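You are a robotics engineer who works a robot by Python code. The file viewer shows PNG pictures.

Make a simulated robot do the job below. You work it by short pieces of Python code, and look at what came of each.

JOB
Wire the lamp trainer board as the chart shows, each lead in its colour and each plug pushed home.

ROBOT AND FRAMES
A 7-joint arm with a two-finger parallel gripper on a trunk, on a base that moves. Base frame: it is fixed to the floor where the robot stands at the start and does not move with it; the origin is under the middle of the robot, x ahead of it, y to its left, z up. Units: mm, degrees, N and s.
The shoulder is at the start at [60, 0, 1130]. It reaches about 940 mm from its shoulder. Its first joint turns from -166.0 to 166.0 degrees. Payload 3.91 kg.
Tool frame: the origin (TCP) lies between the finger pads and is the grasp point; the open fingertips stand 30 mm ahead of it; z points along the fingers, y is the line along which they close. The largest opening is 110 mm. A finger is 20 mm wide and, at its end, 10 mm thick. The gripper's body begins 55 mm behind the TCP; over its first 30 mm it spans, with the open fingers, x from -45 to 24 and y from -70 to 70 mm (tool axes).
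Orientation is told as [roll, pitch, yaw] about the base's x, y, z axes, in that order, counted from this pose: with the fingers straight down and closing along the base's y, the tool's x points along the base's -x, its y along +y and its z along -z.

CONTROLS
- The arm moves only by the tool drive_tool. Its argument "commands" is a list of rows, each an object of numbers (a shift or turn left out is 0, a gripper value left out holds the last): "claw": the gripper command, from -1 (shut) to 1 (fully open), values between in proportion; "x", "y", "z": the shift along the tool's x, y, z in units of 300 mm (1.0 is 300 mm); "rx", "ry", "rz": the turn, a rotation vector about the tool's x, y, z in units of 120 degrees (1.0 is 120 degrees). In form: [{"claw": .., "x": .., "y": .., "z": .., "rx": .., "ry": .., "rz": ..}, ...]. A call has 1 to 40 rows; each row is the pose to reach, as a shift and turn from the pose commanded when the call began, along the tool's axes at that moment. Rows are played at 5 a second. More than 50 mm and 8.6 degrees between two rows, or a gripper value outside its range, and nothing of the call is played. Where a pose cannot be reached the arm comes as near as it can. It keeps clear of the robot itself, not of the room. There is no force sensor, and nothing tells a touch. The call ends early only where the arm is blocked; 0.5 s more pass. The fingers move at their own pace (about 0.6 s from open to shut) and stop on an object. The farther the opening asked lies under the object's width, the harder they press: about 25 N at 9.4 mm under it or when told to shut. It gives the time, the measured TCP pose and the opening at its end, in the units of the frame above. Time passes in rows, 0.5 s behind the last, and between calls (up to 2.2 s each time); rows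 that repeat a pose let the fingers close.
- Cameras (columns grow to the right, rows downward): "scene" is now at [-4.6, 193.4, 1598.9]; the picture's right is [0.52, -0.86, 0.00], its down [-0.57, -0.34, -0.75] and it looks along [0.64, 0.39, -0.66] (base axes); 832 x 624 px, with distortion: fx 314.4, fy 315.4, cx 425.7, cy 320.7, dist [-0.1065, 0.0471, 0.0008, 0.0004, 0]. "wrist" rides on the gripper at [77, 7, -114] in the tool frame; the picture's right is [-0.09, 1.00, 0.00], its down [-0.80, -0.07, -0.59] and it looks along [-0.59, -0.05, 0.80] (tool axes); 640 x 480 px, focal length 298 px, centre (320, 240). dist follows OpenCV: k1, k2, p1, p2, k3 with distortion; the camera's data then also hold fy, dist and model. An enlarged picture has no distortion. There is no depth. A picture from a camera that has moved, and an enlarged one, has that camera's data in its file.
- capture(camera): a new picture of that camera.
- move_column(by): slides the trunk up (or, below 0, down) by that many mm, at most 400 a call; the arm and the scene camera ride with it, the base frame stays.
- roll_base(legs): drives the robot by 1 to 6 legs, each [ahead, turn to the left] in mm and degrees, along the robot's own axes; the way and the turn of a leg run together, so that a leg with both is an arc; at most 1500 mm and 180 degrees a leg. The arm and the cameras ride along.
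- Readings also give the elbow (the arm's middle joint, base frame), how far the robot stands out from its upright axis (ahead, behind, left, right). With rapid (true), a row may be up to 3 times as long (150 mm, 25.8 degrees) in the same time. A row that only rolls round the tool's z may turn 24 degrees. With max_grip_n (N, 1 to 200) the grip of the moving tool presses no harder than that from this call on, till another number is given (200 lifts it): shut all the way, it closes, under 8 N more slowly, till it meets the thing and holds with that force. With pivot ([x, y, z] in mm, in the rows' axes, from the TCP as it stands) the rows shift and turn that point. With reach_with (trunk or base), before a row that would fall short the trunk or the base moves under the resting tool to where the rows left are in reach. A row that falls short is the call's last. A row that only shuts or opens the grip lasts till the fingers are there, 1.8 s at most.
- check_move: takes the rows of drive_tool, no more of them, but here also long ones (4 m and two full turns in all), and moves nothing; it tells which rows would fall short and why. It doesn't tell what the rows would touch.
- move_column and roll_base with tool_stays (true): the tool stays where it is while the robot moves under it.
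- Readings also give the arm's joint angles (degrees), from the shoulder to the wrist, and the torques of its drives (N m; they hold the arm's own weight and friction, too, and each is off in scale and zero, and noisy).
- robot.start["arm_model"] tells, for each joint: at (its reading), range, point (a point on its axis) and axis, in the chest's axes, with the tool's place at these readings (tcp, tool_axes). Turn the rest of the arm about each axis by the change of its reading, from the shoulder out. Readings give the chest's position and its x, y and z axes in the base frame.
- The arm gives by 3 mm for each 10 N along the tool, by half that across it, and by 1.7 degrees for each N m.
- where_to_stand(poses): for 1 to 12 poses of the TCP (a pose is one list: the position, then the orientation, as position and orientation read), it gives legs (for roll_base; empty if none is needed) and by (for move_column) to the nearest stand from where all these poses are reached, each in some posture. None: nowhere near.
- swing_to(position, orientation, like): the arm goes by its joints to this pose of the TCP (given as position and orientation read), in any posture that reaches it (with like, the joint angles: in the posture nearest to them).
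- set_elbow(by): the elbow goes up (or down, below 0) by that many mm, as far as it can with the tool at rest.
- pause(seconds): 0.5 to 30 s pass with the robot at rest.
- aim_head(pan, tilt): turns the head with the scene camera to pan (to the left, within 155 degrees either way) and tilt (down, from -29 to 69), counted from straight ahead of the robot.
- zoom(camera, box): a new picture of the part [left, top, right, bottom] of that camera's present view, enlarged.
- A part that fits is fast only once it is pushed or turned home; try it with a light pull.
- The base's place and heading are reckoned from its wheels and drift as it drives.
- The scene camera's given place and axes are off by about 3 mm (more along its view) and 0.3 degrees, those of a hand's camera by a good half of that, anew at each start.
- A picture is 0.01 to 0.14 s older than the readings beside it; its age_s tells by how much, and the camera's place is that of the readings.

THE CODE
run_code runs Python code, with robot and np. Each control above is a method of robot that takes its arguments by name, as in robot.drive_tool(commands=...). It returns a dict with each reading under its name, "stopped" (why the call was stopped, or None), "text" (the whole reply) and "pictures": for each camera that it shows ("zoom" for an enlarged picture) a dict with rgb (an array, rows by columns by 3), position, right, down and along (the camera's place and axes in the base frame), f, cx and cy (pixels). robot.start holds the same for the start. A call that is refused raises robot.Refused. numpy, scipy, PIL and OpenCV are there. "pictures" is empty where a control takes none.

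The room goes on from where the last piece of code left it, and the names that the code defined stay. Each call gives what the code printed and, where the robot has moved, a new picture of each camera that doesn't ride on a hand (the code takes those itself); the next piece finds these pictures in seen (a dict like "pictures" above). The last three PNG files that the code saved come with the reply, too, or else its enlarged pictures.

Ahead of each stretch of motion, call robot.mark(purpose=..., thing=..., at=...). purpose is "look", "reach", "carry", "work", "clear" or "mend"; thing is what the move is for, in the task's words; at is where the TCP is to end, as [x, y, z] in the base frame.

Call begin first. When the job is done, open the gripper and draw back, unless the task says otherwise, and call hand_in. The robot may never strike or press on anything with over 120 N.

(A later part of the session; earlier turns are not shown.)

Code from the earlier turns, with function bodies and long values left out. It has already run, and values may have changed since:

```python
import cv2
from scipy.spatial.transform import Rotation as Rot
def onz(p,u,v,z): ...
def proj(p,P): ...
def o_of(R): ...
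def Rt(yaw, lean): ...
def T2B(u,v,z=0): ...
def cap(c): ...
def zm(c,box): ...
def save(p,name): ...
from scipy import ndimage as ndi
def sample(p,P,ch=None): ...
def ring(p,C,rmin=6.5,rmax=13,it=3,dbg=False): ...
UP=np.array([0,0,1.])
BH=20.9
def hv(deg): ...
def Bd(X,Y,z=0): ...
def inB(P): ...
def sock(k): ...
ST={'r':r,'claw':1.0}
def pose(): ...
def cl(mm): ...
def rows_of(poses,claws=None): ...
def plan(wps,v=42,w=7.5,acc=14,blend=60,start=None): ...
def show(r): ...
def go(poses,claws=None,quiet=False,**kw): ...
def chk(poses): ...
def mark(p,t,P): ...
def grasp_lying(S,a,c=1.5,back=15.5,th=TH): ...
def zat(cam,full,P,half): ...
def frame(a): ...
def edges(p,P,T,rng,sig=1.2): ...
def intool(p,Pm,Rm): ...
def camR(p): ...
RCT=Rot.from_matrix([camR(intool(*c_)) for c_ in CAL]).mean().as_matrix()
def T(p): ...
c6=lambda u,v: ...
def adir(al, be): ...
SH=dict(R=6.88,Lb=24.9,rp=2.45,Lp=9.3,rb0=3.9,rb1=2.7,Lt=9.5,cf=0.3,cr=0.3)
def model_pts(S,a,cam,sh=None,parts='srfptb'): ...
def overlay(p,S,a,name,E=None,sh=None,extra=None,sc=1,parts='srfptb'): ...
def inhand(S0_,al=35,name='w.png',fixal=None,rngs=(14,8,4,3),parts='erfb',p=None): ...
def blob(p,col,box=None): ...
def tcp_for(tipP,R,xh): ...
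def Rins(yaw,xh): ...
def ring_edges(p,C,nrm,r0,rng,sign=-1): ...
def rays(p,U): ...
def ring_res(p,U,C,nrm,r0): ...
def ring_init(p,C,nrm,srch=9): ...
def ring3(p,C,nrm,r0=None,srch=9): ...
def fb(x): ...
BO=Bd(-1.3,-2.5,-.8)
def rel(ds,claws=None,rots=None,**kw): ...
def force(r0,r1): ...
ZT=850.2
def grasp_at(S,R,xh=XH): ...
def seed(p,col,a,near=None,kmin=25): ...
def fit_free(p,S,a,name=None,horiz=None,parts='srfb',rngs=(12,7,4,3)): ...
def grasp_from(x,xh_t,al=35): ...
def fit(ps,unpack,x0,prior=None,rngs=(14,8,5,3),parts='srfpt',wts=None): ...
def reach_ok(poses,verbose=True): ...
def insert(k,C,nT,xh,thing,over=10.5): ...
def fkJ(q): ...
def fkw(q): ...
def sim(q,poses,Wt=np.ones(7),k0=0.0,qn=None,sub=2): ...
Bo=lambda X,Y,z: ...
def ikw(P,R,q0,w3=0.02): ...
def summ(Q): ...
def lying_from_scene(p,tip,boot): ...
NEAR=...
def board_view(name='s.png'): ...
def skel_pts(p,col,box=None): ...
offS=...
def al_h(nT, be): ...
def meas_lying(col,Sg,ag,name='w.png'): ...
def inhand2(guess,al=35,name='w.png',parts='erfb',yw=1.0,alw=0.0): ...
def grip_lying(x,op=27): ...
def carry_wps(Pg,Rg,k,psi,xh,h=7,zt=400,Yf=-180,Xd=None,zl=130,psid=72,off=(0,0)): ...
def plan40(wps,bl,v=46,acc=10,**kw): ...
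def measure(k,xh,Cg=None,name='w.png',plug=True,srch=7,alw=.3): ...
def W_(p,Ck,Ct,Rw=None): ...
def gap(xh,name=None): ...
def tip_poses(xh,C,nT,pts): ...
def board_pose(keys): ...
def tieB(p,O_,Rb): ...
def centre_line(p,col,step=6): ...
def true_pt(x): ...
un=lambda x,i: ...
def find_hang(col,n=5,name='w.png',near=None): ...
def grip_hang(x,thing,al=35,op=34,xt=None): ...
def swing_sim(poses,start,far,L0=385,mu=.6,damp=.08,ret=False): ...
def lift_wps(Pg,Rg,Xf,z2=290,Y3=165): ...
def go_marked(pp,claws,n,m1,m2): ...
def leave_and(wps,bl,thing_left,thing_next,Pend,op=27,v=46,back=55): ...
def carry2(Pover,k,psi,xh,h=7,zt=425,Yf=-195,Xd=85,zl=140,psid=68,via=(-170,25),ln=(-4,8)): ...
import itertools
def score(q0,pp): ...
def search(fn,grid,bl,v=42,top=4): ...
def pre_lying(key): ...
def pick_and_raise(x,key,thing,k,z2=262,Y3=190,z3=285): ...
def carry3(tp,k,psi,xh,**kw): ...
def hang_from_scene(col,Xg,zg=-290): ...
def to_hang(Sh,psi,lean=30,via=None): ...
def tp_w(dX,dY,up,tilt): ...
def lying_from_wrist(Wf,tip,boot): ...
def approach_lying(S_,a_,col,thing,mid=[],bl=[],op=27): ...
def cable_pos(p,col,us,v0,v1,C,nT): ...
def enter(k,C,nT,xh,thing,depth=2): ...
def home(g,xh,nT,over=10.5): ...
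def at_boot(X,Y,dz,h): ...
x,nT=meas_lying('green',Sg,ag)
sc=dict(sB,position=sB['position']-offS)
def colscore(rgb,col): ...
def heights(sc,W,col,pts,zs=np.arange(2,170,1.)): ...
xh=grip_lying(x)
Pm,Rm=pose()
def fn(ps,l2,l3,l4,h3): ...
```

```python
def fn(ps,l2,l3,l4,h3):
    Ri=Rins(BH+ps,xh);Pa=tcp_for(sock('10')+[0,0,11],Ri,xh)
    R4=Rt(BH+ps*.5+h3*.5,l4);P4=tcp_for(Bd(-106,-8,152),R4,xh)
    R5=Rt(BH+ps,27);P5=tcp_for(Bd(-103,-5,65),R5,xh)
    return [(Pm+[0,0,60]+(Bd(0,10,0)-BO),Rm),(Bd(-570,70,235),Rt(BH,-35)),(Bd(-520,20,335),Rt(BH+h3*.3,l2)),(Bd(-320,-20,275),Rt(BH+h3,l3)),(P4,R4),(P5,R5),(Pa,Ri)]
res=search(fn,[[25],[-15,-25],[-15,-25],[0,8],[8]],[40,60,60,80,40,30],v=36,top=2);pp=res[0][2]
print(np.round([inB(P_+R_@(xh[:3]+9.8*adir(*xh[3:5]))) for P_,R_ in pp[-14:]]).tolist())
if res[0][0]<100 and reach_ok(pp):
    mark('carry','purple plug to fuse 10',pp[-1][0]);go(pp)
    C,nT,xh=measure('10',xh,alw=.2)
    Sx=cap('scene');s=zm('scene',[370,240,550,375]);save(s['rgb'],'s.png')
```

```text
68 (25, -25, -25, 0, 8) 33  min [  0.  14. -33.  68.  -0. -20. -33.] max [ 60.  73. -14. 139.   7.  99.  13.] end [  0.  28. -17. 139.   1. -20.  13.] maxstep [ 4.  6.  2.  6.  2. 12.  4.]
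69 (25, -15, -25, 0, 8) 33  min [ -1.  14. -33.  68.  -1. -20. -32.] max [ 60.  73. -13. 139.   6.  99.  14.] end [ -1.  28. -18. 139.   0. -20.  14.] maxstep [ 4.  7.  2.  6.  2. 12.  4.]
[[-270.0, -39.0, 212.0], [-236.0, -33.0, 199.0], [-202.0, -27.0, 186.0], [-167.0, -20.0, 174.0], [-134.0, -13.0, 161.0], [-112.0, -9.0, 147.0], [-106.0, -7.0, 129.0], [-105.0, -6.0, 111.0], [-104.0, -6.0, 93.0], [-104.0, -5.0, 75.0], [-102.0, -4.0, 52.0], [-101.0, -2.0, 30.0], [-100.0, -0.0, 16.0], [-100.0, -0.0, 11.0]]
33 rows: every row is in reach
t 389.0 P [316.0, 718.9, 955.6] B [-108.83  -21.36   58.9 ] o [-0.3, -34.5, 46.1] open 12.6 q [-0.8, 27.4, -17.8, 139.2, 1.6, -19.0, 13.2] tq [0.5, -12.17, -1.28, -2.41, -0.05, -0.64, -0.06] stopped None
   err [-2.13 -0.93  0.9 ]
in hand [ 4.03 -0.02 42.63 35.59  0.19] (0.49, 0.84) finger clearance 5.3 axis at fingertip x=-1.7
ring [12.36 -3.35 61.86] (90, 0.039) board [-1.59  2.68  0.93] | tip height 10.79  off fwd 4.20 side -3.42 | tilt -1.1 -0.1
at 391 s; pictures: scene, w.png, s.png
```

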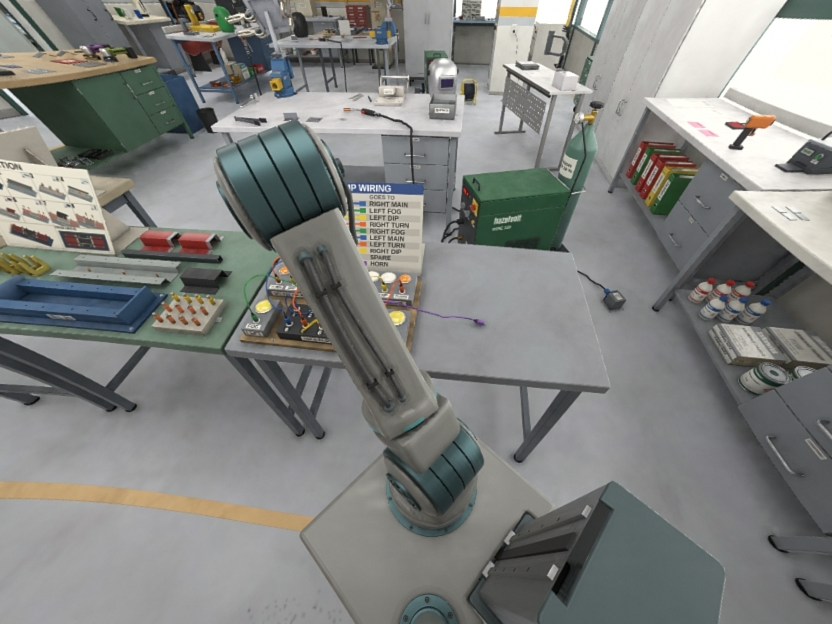

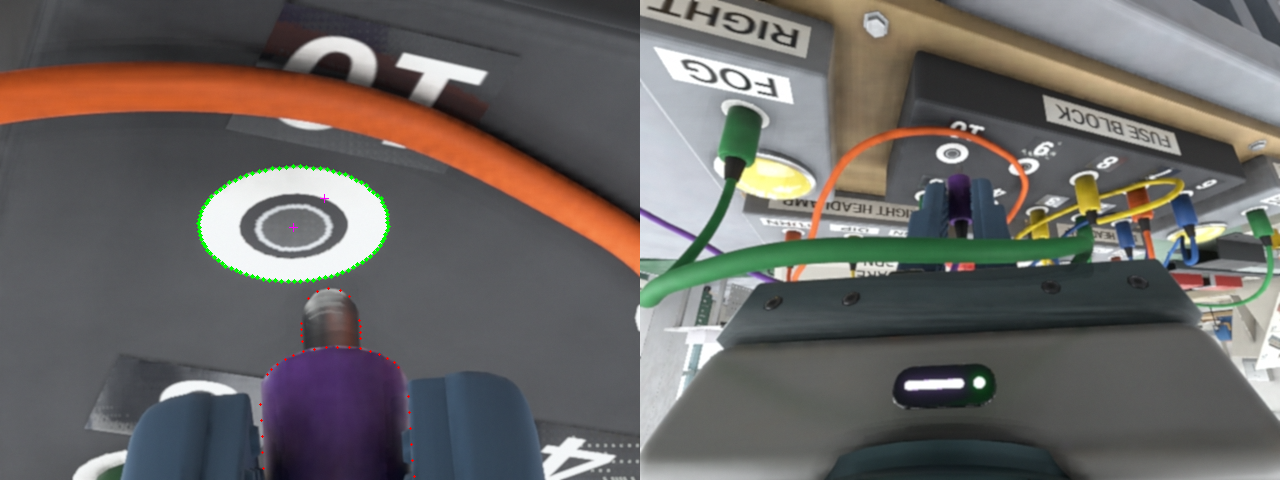

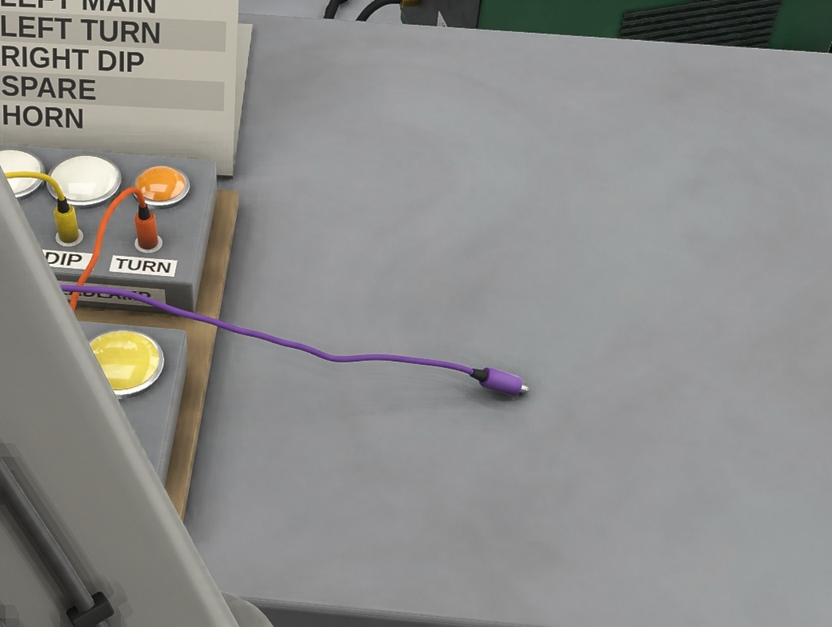

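```python
g,xh=insert('fuse 10',C,nT,xh,'purple plug')
Sx=cap('scene');p=zat('scene',dict(Sx,position=Sx['position']-offS),Bd(-430,90,-40),26);ST['ps']=p;save(p['rgb'],'s.png')
```

```text
t 393.6 P [322.1, 719.1, 936.7] B [-110.82  -15.59   40.  ] o [-0.3, -35.1, 46.0] open 12.7 q [1.5, 31.2, -16.2, 138.6, 0.5, -22.9, 14.1] tq [0.78, -11.79, -1.42, -2.02, -0.01, -0.61, -0.11] stopped None
   err [ 0.73 -0.47  1.96]
force [-0.21  0.54  0.61]
in hand [ 4.71  0.07 41.94 38.86  0.53] (0.44, 0.78) finger clearance 4.6 axis at fingertip x=-1.4
gap 0.48 [0.48] tilt -3.9
at 394 s; pictures: scene, w.png, s.png
```

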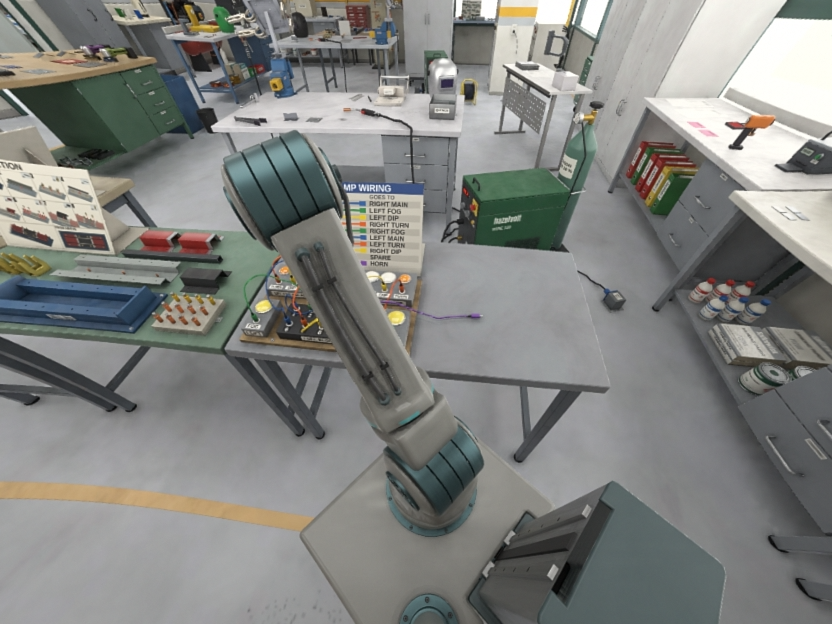

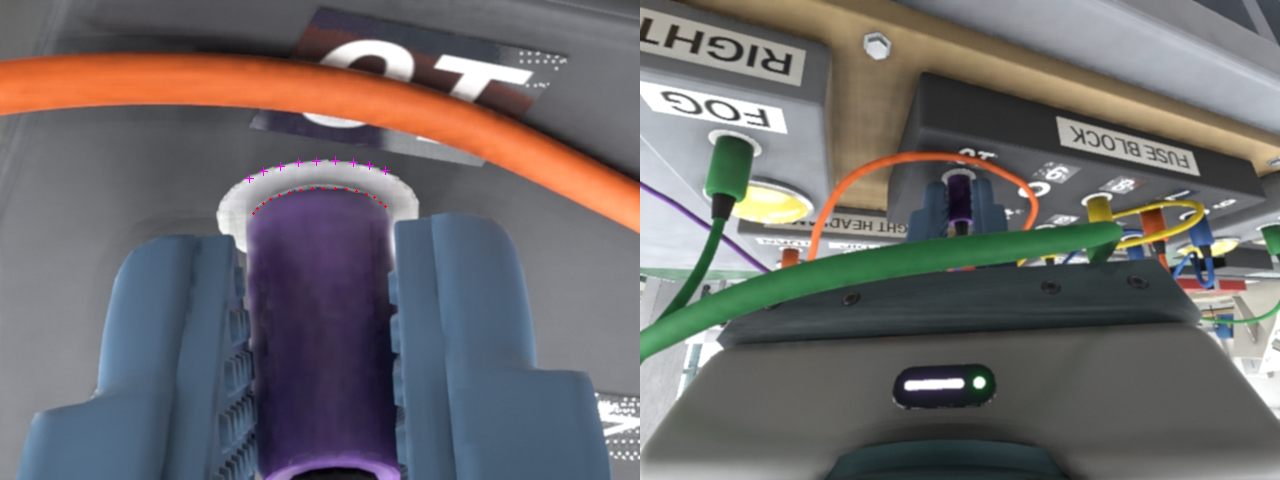

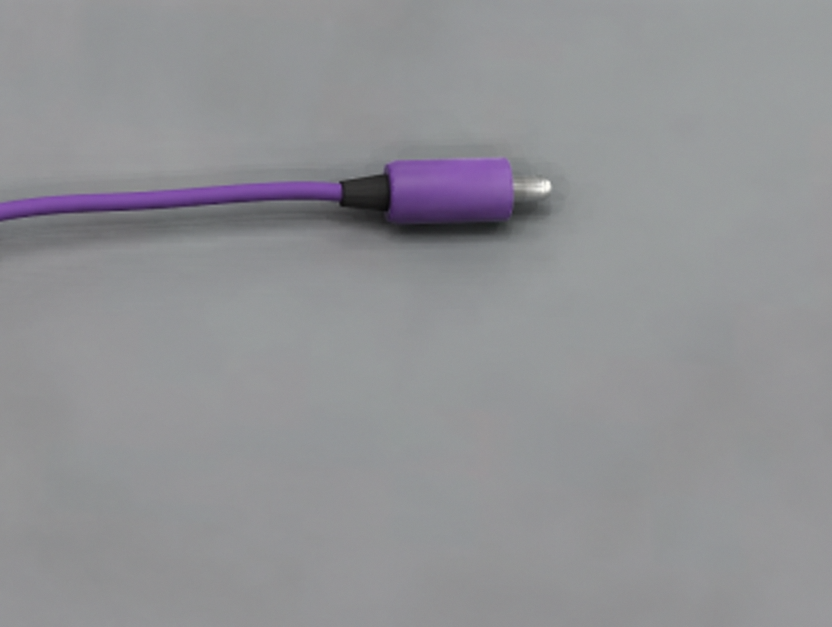

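```python
r0=ST['r'];Pm,Rm=pose();mark('work','try the purple plug in fuse 10 with a light pull',Pm+[0,0,2])
rel([2.8*nT,2.8*nT]);print(force(r0,ST['r'])[0])
g,xh_=gap(xh,'w.png')
NEAR['p2']=lying_from_scene(ST['ps'],(551,187),(340,194));Sg,ag,Pg,Rg,Pre=pre_lying('p2');hd_=o_of(Rg)[2]-BH;print(inB(Sg),hd_)
print('block',inB(Pg+Rg@[-45,0,-60]),inB(Pg+Rg@[-45,0,-95]),'flange',inB(Pg+Rg@[-40,0,-145]),'wrist',inB(Pg+Rg@[-45,0,-205]))
Pm,Rm=pose();Pb=Pm-50*Rm[:,2]+[0,0,30];p0=[(Pm,Rm)]+plan([(Pb,Rm)],v=30,acc=16)
qb=sim(ST['r']['joint angles'],p0)[-1];b=inB(Pb);print(b,np.round(qb))
res=[]
for l0,h1,l1 in itertools.product([0,10,20],[40,55,70],[0,-15,-30]):
    wps=[(Bd(-112,-15,205),Rt(BH+25,l0)),(Bd(-290,60,200),Rt(BH+h1,l1)),(Pre+[0,0,65]-20*ag,Rg),(Pre,Rg)]
    pp=plan40(wps,[45,90,45],v=46,acc=12,start=(Pb,Rm));s_,Q=score(qb,pp);res.append((s_,(l0,h1,l1),pp,Q))
res.sort(key=lambda r_:r_[0])
for s_,prm,pp,Q in res[:3]: print(round(s_),prm,len(Q),end='');summ(Q)
```

```text
t 394.1 P [322.3, 719.4, 937.0] B [-110.62  -15.3    40.3 ] o [-0.4, -34.5, 46.1] open 12.7 q [1.6, 31.0, -16.1, 138.4, 0.3, -22.0, 14.1] tq [1.06, -14.81, -2.31, -3.56, 0.11, -1.72, -0.08] stopped None
   err [ 0.22  0.33 -2.5 ]
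[-0.53  0.41 -7.03]
in hand [ 4.68  0.05 42.06 39.16  0.45] (0.44, 0.69) finger clearance 4.7 axis at fingertip x=-1.6
gap 0.60 [0.6] tilt -4.6
[-452.64  125.2   -41.5 ] 99.1256066941394
block [-341.85  107.41  -22.79] [-313.54  102.86   -2.71] flange [-275.93   96.82   30.06] wrist [-224.58   88.57   60.38]
[-122.36  -41.07  111.51] [ -8.  16. -25. 143.   5. -11.   8.]
123 (10, 40, 0) 24  min [ -8.  12. -38. 105. -38.  -9. -52.] max [ 20.  62. -25. 142.  10.  55.   8.] end [ 11.  62. -38. 105. -38.  36. -47.] maxstep [ 6.  4.  2.  7.  5. 14. 11.]
123 (0, 40, 0) 25  min [ -8.  13. -36. 105. -41.  -9. -50.] max [ 22.  61. -22. 142.   8.  55.   8.] end [ 12.  61. -36. 105. -41.  37. -44.] maxstep [ 5.  4.  2.  7.  5. 14. 10.]
123 (10, 55, 0) 23  min [ -8.  12. -39. 105. -36.  -9. -57.] max [ 21.  62. -25. 142.  10.  53.   8.] end [ 10.  62. -39. 105. -36.  36. -48.] maxstep [ 6.  5.  2.  7.  5. 14. 14.]
at 394 s; pictures: scene, w.png
```

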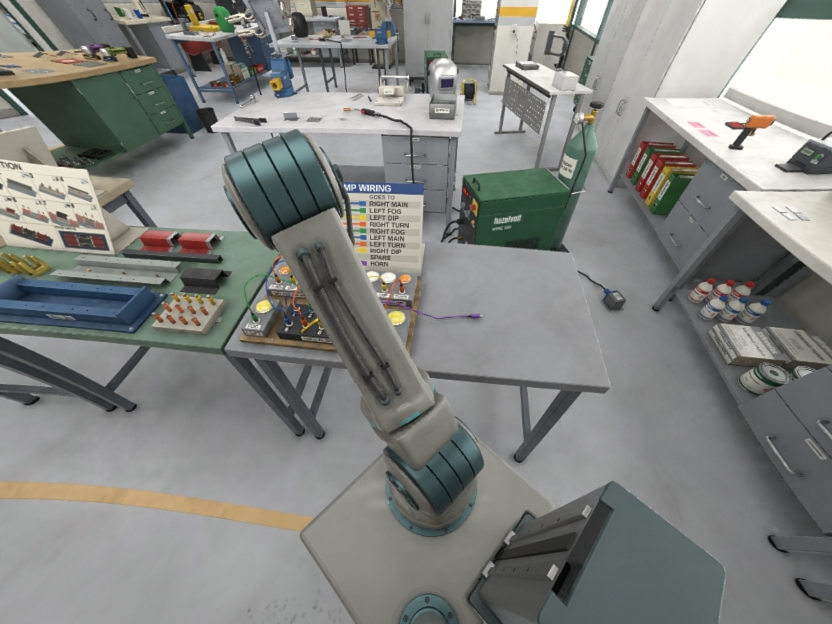

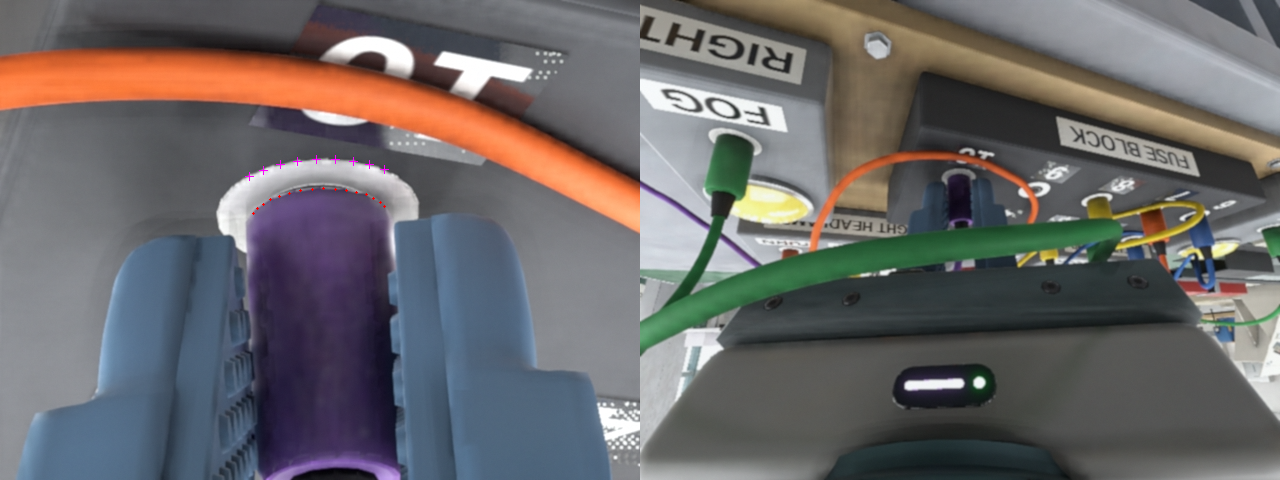

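```python
fw=np.cross([0,1,0],nT);fw/=np.linalg.norm(fw)
Pm,Rm=pose();mark('work','press the purple plug flush in fuse 10',Pm-[0,0,.5])
rel([-1.2*fw-2*nT,-1.3*fw-6*nT,-1.3*fw-6*nT,-1.3*fw-1.2*nT])
g,xh_=gap(xh,'w.png')
```

```text
t 395.1 P [322.1, 719.0, 936.8] B [-110.92  -15.62   40.1 ] o [-0.2, -35.1, 46.0] open 12.7 q [1.5, 31.1, -16.2, 138.8, 0.5, -23.1, 14.1] tq [0.76, -12.57, -1.6, -1.16, 0.06, -0.26, -0.08] stopped None
   err [0.7  0.53 1.  ]
in hand [ 4.7   0.06 42.01 39.02  0.44] (0.41, 0.79) finger clearance 4.7 axis at fingertip x=-1.5
gap 0.54 [0.54] tilt -4.0
at 395 s; pictures: scene, w.png
```

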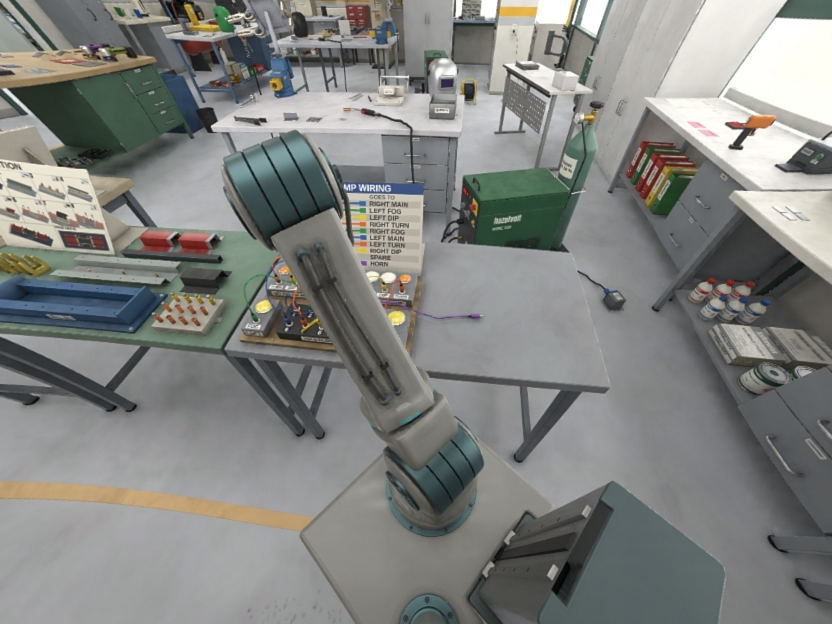

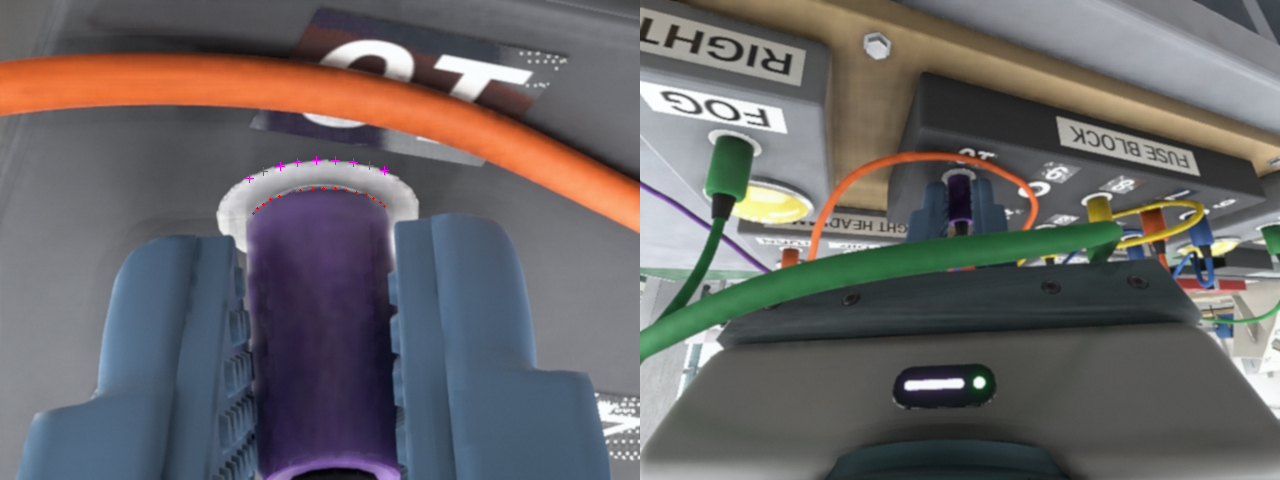

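```python
Pm,Rm=pose();mark('clear','purple plug',Pb);go([(Pm,Rm)],[cl(27)])
def free_gap(xh,name='w.png'):
    Wf=cap('wrist');nT=RCT@camR(Wf).T@UP;p=T(zat('wrist',T(Wf),xh[:3]-12*adir(*xh[3:5]),53.4))
    un=lambda x,i:(x[:3],adir(x[3],x[4]),SH)
    x,Es,q=fit([p],un,[*xh[:5]],rngs=(12,7,4,3),parts='serfb');a=adir(*x[3:5])
    p2=T(zat('wrist',T(Wf),x[:3]-2*a,53.4));C,U,q2=ring3(p2,x[:3]+.3*a,nT,srch=2)
    fw=np.cross([0,1,0],nT);d=C-x[:3]
    print(np.round(x,2),q,'tilt %.1f %.1f'%(np.degrees(a@fw),np.degrees(a[1]+nT[1])),'ring',q2,'gap %.2f fwd %.2f side %.2f'%(-d@nT,d@fw,d[1]))
    save(np.hstack([overlay(p,x[:3],a,None),overlay(p2,x[:3],a,None,U,sc=1,parts='f')]),name);return x
try: xf=free_gap(xh_)
except Exception as e:
    print(e);Wf=cap('wrist');save(zat('wrist',T(Wf),xh[:3]-8*adir(*xh[3:5]),53.4)['rgb'],'w.png')
```

```text
t 395.8 P [322.1, 718.9, 935.4] B [-111.01  -15.66   38.7 ] o [-0.1, -35.0, 45.9] open 26.5 q [1.7, 31.1, -16.1, 138.8, 0.4, -23.1, 14.1] tq [-0.58, -12.17, -1.79, -1.93, 0.14, -0.62, -0.06] stopped None
   err [ 0.  -0.1 -1.4]
[ 4.05  0.43 43.22 40.23  0.38] (0.46, 0.72) tilt -5.2 0.2 ring (65, 0.04) gap -0.01 fwd -0.67 side -0.06
at 396 s; pictures: scene, w.png
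```

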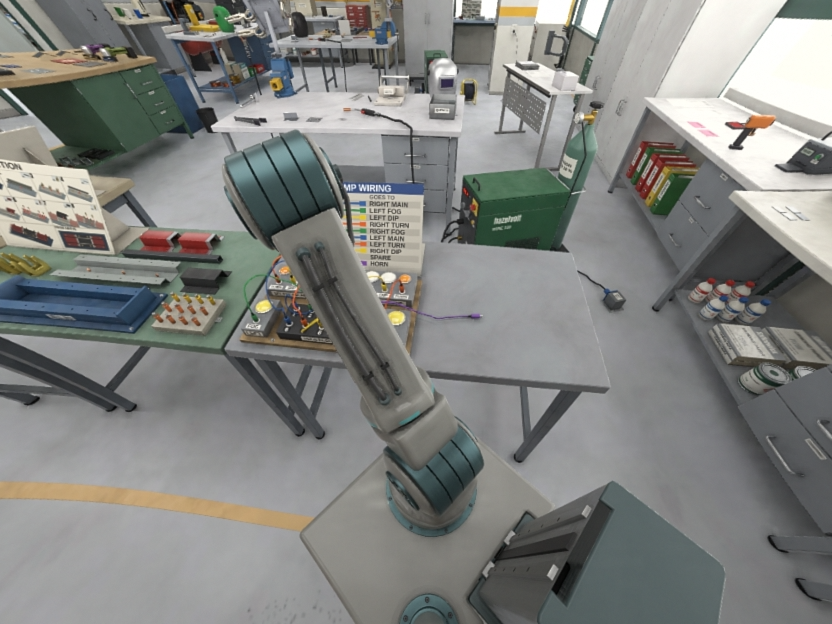

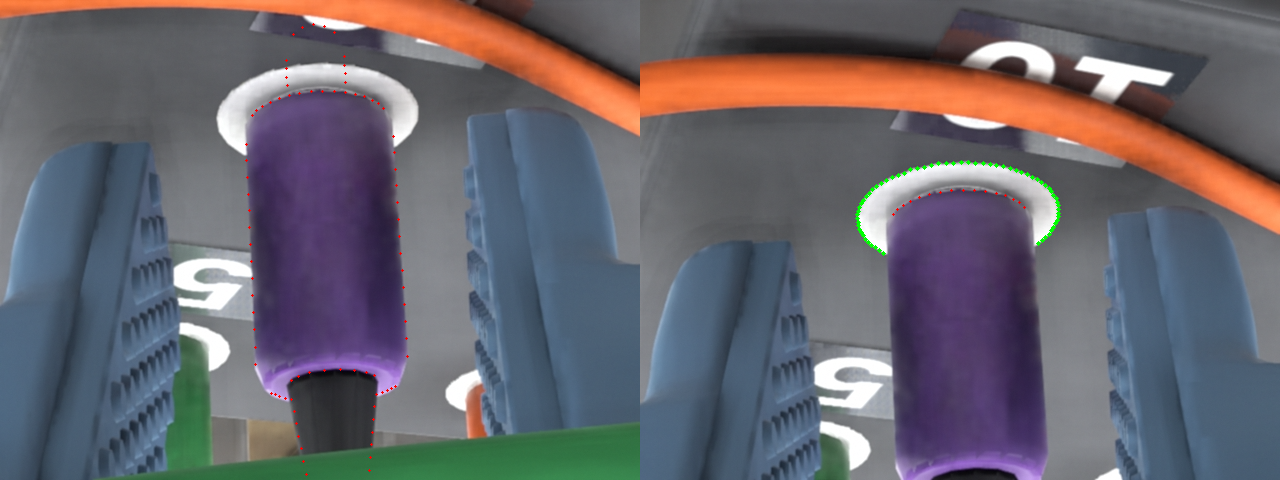

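```python
Pm,Rm=pose();mark('mend','set the purple plug upright in fuse 10',Pm)
piv=Pm+Rm@xf[:3]
def about(deg,down):
    R=Rot.from_rotvec(-np.radians(deg)*Rm[:,1]).as_matrix()@Rm;return piv-R@xf[:3]-down*UP,R
print(o_of(about(4.5,0)[1]))
go([(Pm,Rm),about(2,3),about(4.5,5),about(4.5,5),about(4.5,.5)],[-1]*5)
g,xh_=gap(xf,'w.png')
```

```text
[ -0.11 -39.5   45.91]
t 397.2 P [321.4, 715.8, 933.7] B [-113.66  -17.42   37.  ] o [-0.1, -39.2, 45.9] open 12.6 q [0.1, 32.5, -17.0, 141.2, 2.5, -30.7, 13.6] tq [0.54, -12.3, -1.58, -1.3, -0.03, -0.62, -0.1] stopped None
   err [ 1.31 -1.02  0.6 ]
in hand [ 4.25  0.26 42.54 38.62  1.06] (0.36, 0.79) finger clearance 4.9 axis at fingertip x=-2.3
gap 0.14 [0.14] tilt 0.7
at 397 s; pictures: scene, w.png
```

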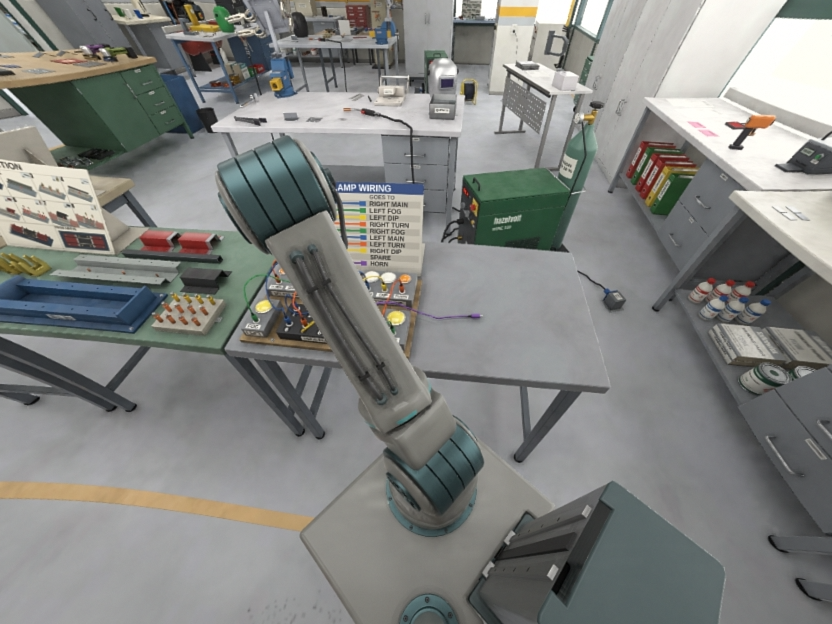

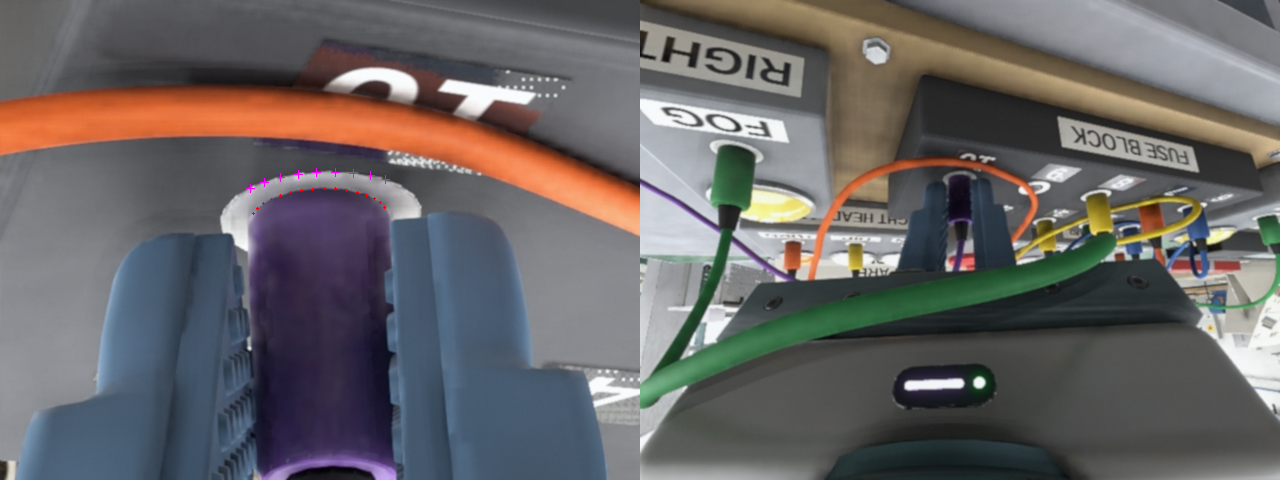

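```python
Pm,Rm=pose();Rb_=Rt(BH+25,31);Pb=Pm-28*Rm[:,2]+[0,0,55];p0=[(Pm,Rm)]+plan([(Pb,Rb_)],v=30,acc=16)
Q0_=sim(ST['r']['joint angles'],p0);qb=Q0_[-1];b=inB(Pb);print(b,np.round(Q0_.max(0)))
res=[]
for l0,h1,l1 in itertools.product([0,10],[40,55,70],[0,-15,-30]):
    wps=[(Bd(-118,-15,210),Rt(BH+25,l0)),(Bd(-290,60,205),Rt(BH+h1,l1)),(Pre+[0,0,65]-20*ag,Rg),(Pre,Rg)]
    pp=plan40(wps,[45,90,45],v=46,acc=12,start=(Pb,Rb_));s_,Q=score(qb,pp);res.append((s_,(l0,h1,l1),pp,Q))
res.sort(key=lambda r_:r_[0])
for s_,prm,pp,Q in res[:3]: print(round(s_),prm,len(Q),end='');summ(Q)
p1=res[0][2];print(np.round([inB(x_) for x_ in fkw(res[0][3][-1])[2]]))
if res[0][0]<140 and reach_ok(p0+p1):
    mark('clear','purple plug',Pb);go(p0,[cl(27)]*len(p0),quiet=True)
    WB=cap('wrist')
    mark('reach','purple lead, other plug',Pg);go(p1,[cl(28)]*len(p1))
    x,nT=meas_lying('purple',Sg,ag)
    Sx=cap('scene');sB=zm('scene',[280,255,420,360]);save(np.hstack([cv2.resize(WB['rgb'],(832,624)),cv2.resize(sB['rgb'],(832,624))]),'s.png')
```

```text
[-121.09  -33.48  113.7 ] [  1.  33. -17. 141.   2.  -5.  14.]
62 (0, 40, 0) 25  min [ -3.  13. -31. 105. -47.  -3. -47.] max [ 26.  59. -16. 139.   6.  56.  10.] end [ 15.  59. -31. 105. -47.  40. -40.] maxstep [ 5.  4.  2.  7.  5. 13. 10.]
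63 (0, 55, 0) 23  min [ -3.  13. -32. 105. -45.  -3. -53.] max [ 27.  59. -16. 139.   5.  54.  10.] end [ 15.  59. -32. 105. -45.  39. -41.] maxstep [ 6.  5.  2.  7.  6. 14. 13.]
64 (0, 70, -15) 23  min [ -3.  13. -30. 105. -48.  -3. -54.] max [ 24.  58. -16. 139.   5.  62.  10.] end [ 17.  58. -30. 105. -48.  41. -39.] maxstep [ 3.  5.  3.  7.  6. 14.  9.]
[[-355. -387.   73.]
 [-355. -387.  233.]
 [-296. -309.  292.]
 [-164. -102.  402.]
 [-177.  -19.  319.]
 [-244.   92.  119.]
 [-301.  101.   79.]]
31 rows: every row is in reach
t 404.6 P [550.2, 488.4, 898.3] B [-407.72  115.2     1.6 ] o [-0.8, 54.8, 119.2] open 27.4 q [12.9, 59.8, -34.3, 105.7, -43.0, 38.0, -42.1] tq [0.17, -16.19, -6.28, -1.66, -0.41, 0.7, -0.05] stopped None
   err [-3.72  0.95 -0.06]
plug [-8.96 -5.62 64.18 35.13  0.56] dR -0.03 (0.37, 0.91) world [-453.5   128.47  -42.67] vs guess [-0.86  3.26 -1.17]
at 405 s; pictures: scene, w.png, s.png
```

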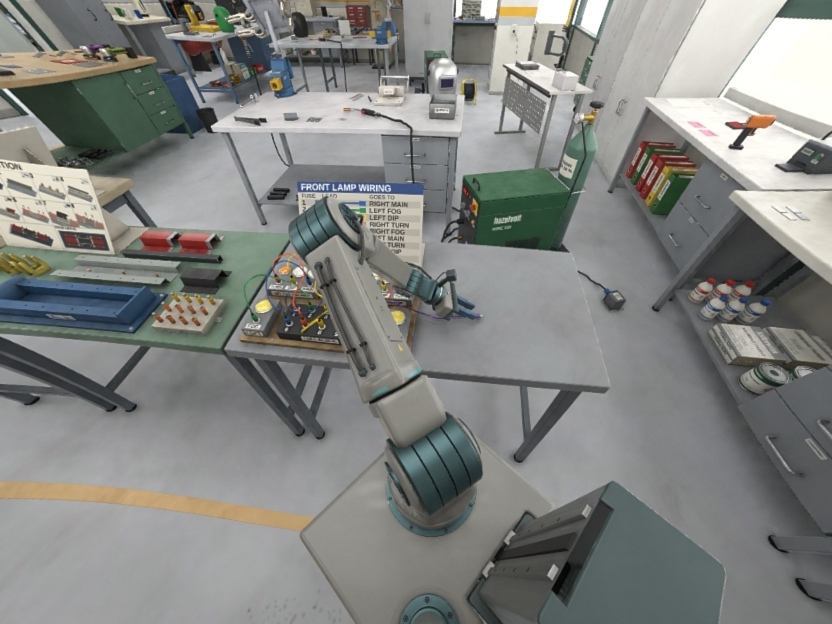

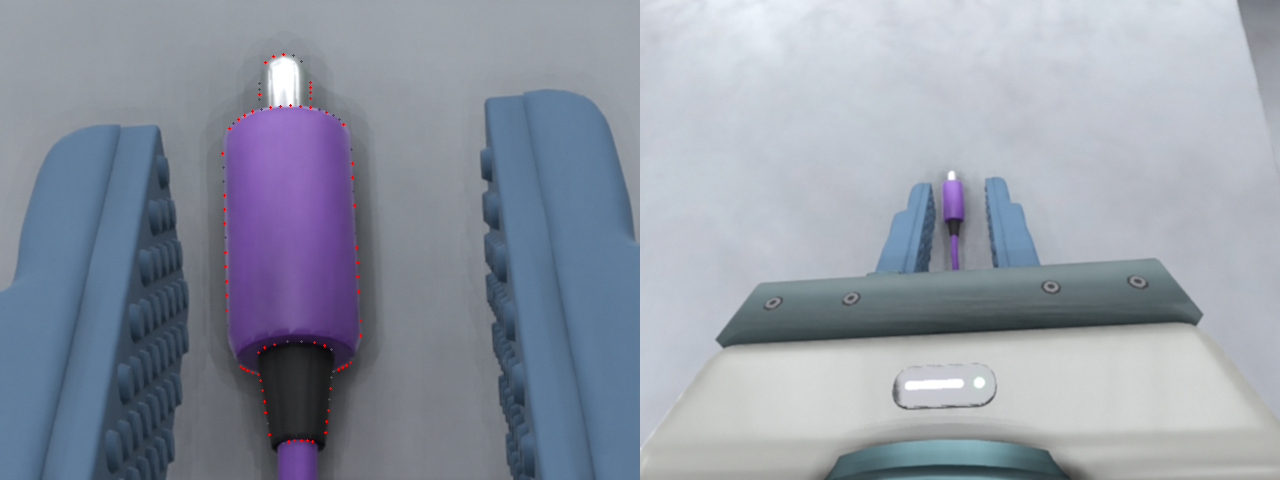

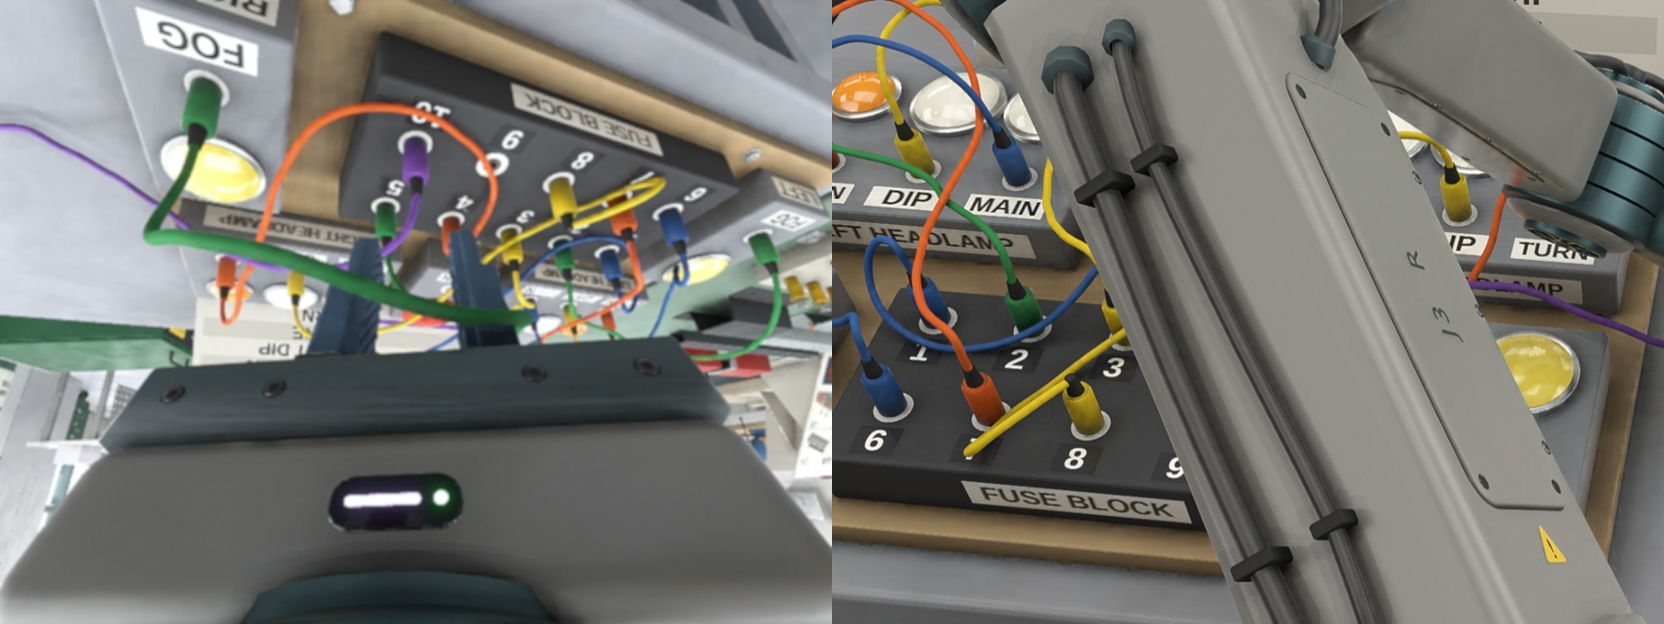

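```python
xh=grip_lying(x,op=28);Pm,Rm=pose()
if ST['q'][1]>.6 and 11.5<ST['r']['opening']<13.5:
    def fn(ps,l1,l2):
        Ri=Rins(BH+ps,xh);Pa=tcp_for(sock('H')+[0,0,11],Ri,xh)
        return [(Pm+[0,0,70]+(Bd(15,0,0)-BO),Rm),(Bd(-300,150,235),Rt(BH+95,l1)),(Pa+[0,0,205]+(Bd(-10,8,0)-BO),Rt(BH+ps,l2)),(Pa+[0,0,60],Ri),(Pa,Ri)]
    res=search(fn,[[87],[-25,-10],[22,33]],[45,90,70,35],top=2);pp=res[0][2]
    print(np.round([inB(P_+R_@(xh[:3]+9.8*adir(*xh[3:5]))) for P_,R_ in pp]).tolist())
    if res[0][0]<100 and reach_ok(pp):
        mark('carry','purple plug to HORN',pp[-1][0]);go(pp)
        C,nT,xh=measure('H',xh,alw=.2);board_view()
```

```text
t 406.3 P [561.3, 482.2, 875.9] B [-417.47  123.36  -20.8 ] o [-1.0, 54.9, 118.6] open 12.5 q [14.8, 63.3, -33.7, 103.1, -42.6, 37.2, -41.4] tq [-0.15, -16.98, -6.53, -1.67, -0.39, 0.73, -0.04] stopped None
   err [ 0.71 -0.5   0.58]
in hand [ 4.11  0.12 42.73 34.73  0.46] (0.43, 0.83) finger clearance 5.6 axis at fingertip x=-1.5
50 (87, -25, 33) 25  min [ 14.  30. -34.  76. -43.  36. -98.] max [ 38.  63.  12. 105.  41.  69. -42.] end [ 38.  50.  12.  86.  41.  36. -98.] maxstep [2. 6. 3. 4. 6. 5. 6.]
51 (87, -10, 33) 24  min [ 14.  29. -34.  77. -43.  35. -97.] max [ 39.  63.  13. 105.  39.  66. -42.] end [ 39.  50.  13.  86.  39.  35. -97.] maxstep [4. 6. 4. 4. 6. 5. 7.]
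[[-463.0, 130.0, -37.0], [-460.0, 130.0, -23.0], [-455.0, 131.0, -0.0], [-444.0, 132.0, 30.0], [-425.0, 135.0, 62.0], [-402.0, 139.0, 94.0], [-379.0, 144.0, 125.0], [-355.0, 147.0, 153.0], [-327.0, 151.0, 173.0], [-296.0, 154.0, 187.0], [-262.0, 156.0, 193.0], [-226.0, 158.0, 195.0], [-189.0, 160.0, 197.0], [-152.0, 163.0, 199.0], [-115.0, 165.0, 202.0], [-79.0, 167.0, 206.0], [-46.0, 169.0, 206.0], [-23.0, 170.0, 193.0], [-9.0, 169.0, 166.0], [-4.0, 167.0, 128.0], [-1.0, 165.0, 87.0], [-0.0, 164.0, 54.0], [0.0, 164.0, 30.0], [0.0, 164.0, 16.0], [0.0, 164.0, 11.0]]
25 rows: every row is in reach
t 411.9 P [458.1, 867.1, 953.5] B [-21.08 164.26  56.8 ] o [-0.3, -34.6, 107.9] open 12.6 q [38.8, 50.4, 12.2, 85.9, 39.5, 36.0, -97.2] tq [0.81, -19.26, 2.34, -4.08, 0.42, -0.01, -0.08] stopped None
   err [ 1.21  0.3  -1.43]
in hand [ 4.    0.   42.96 35.1   0.45] (0.44, 0.67) finger clearance 5.6 axis at fingertip x=-1.9
ring [13.67  2.22 59.2 ] (90, 0.023) board [ 1.36 -0.78  0.3 ] | tip height 9.09  off fwd 1.34 side 2.10 | tilt -0.5 0.2
at 412 s; pictures: scene, w.png, s.png
```

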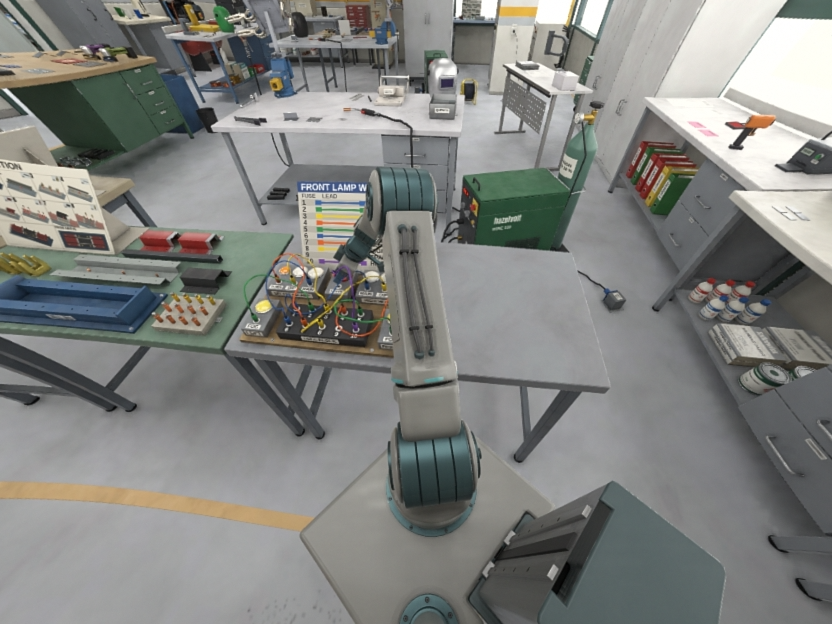

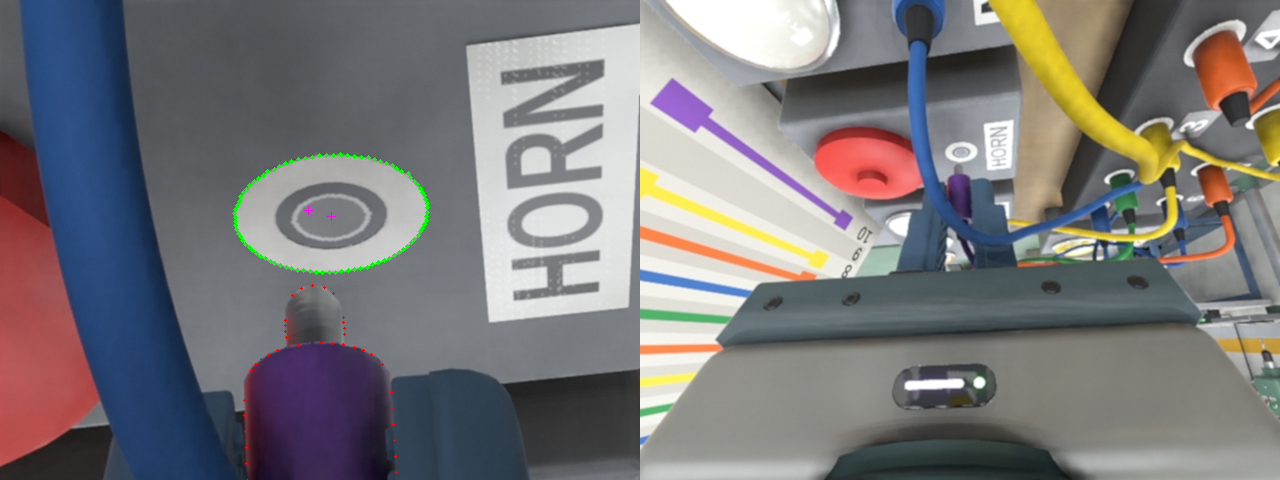

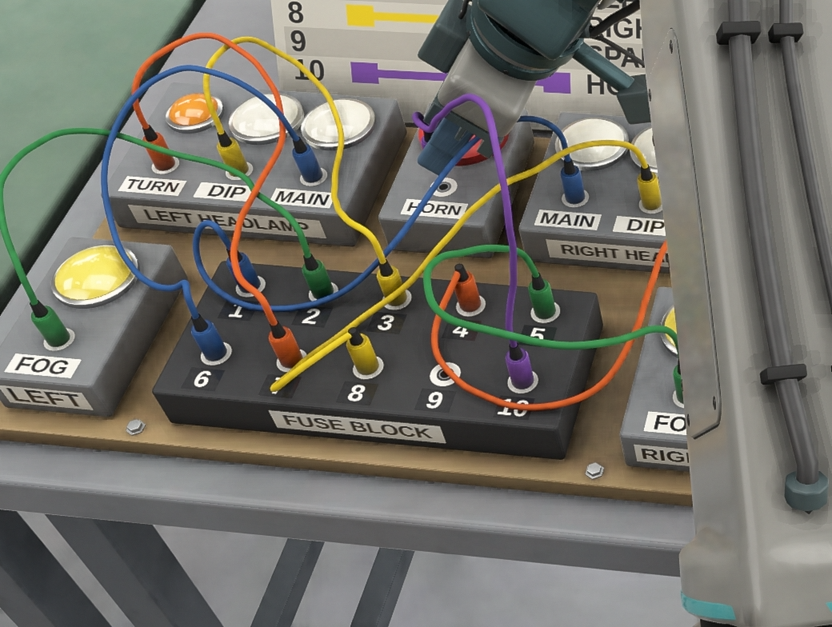

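```python
g,xh=insert('HORN',C,nT,xh,'purple plug');board_view()
```

```text
t 413.9 P [455.8, 867.1, 934.5] B [-20.26 162.11  37.8 ] o [-0.2, -34.9, 107.8] open 12.3 q [39.6, 52.3, 13.5, 86.2, 40.0, 34.0, -98.8] tq [-0.76, -17.31, 1.56, -3.74, -0.01, -0.04, -0.06] stopped None
   err [ 0.12 -0.65  0.16]
force [-0.31 -2.38  4.06]
in hand [ 4.41 -0.17 42.72 37.77  0.39] (0.49, 0.84) finger clearance 5.2 axis at fingertip x=-2.0
gap 0.32 [0.32] tilt -2.9
at 414 s; pictures: scene, w.png, s.png
```

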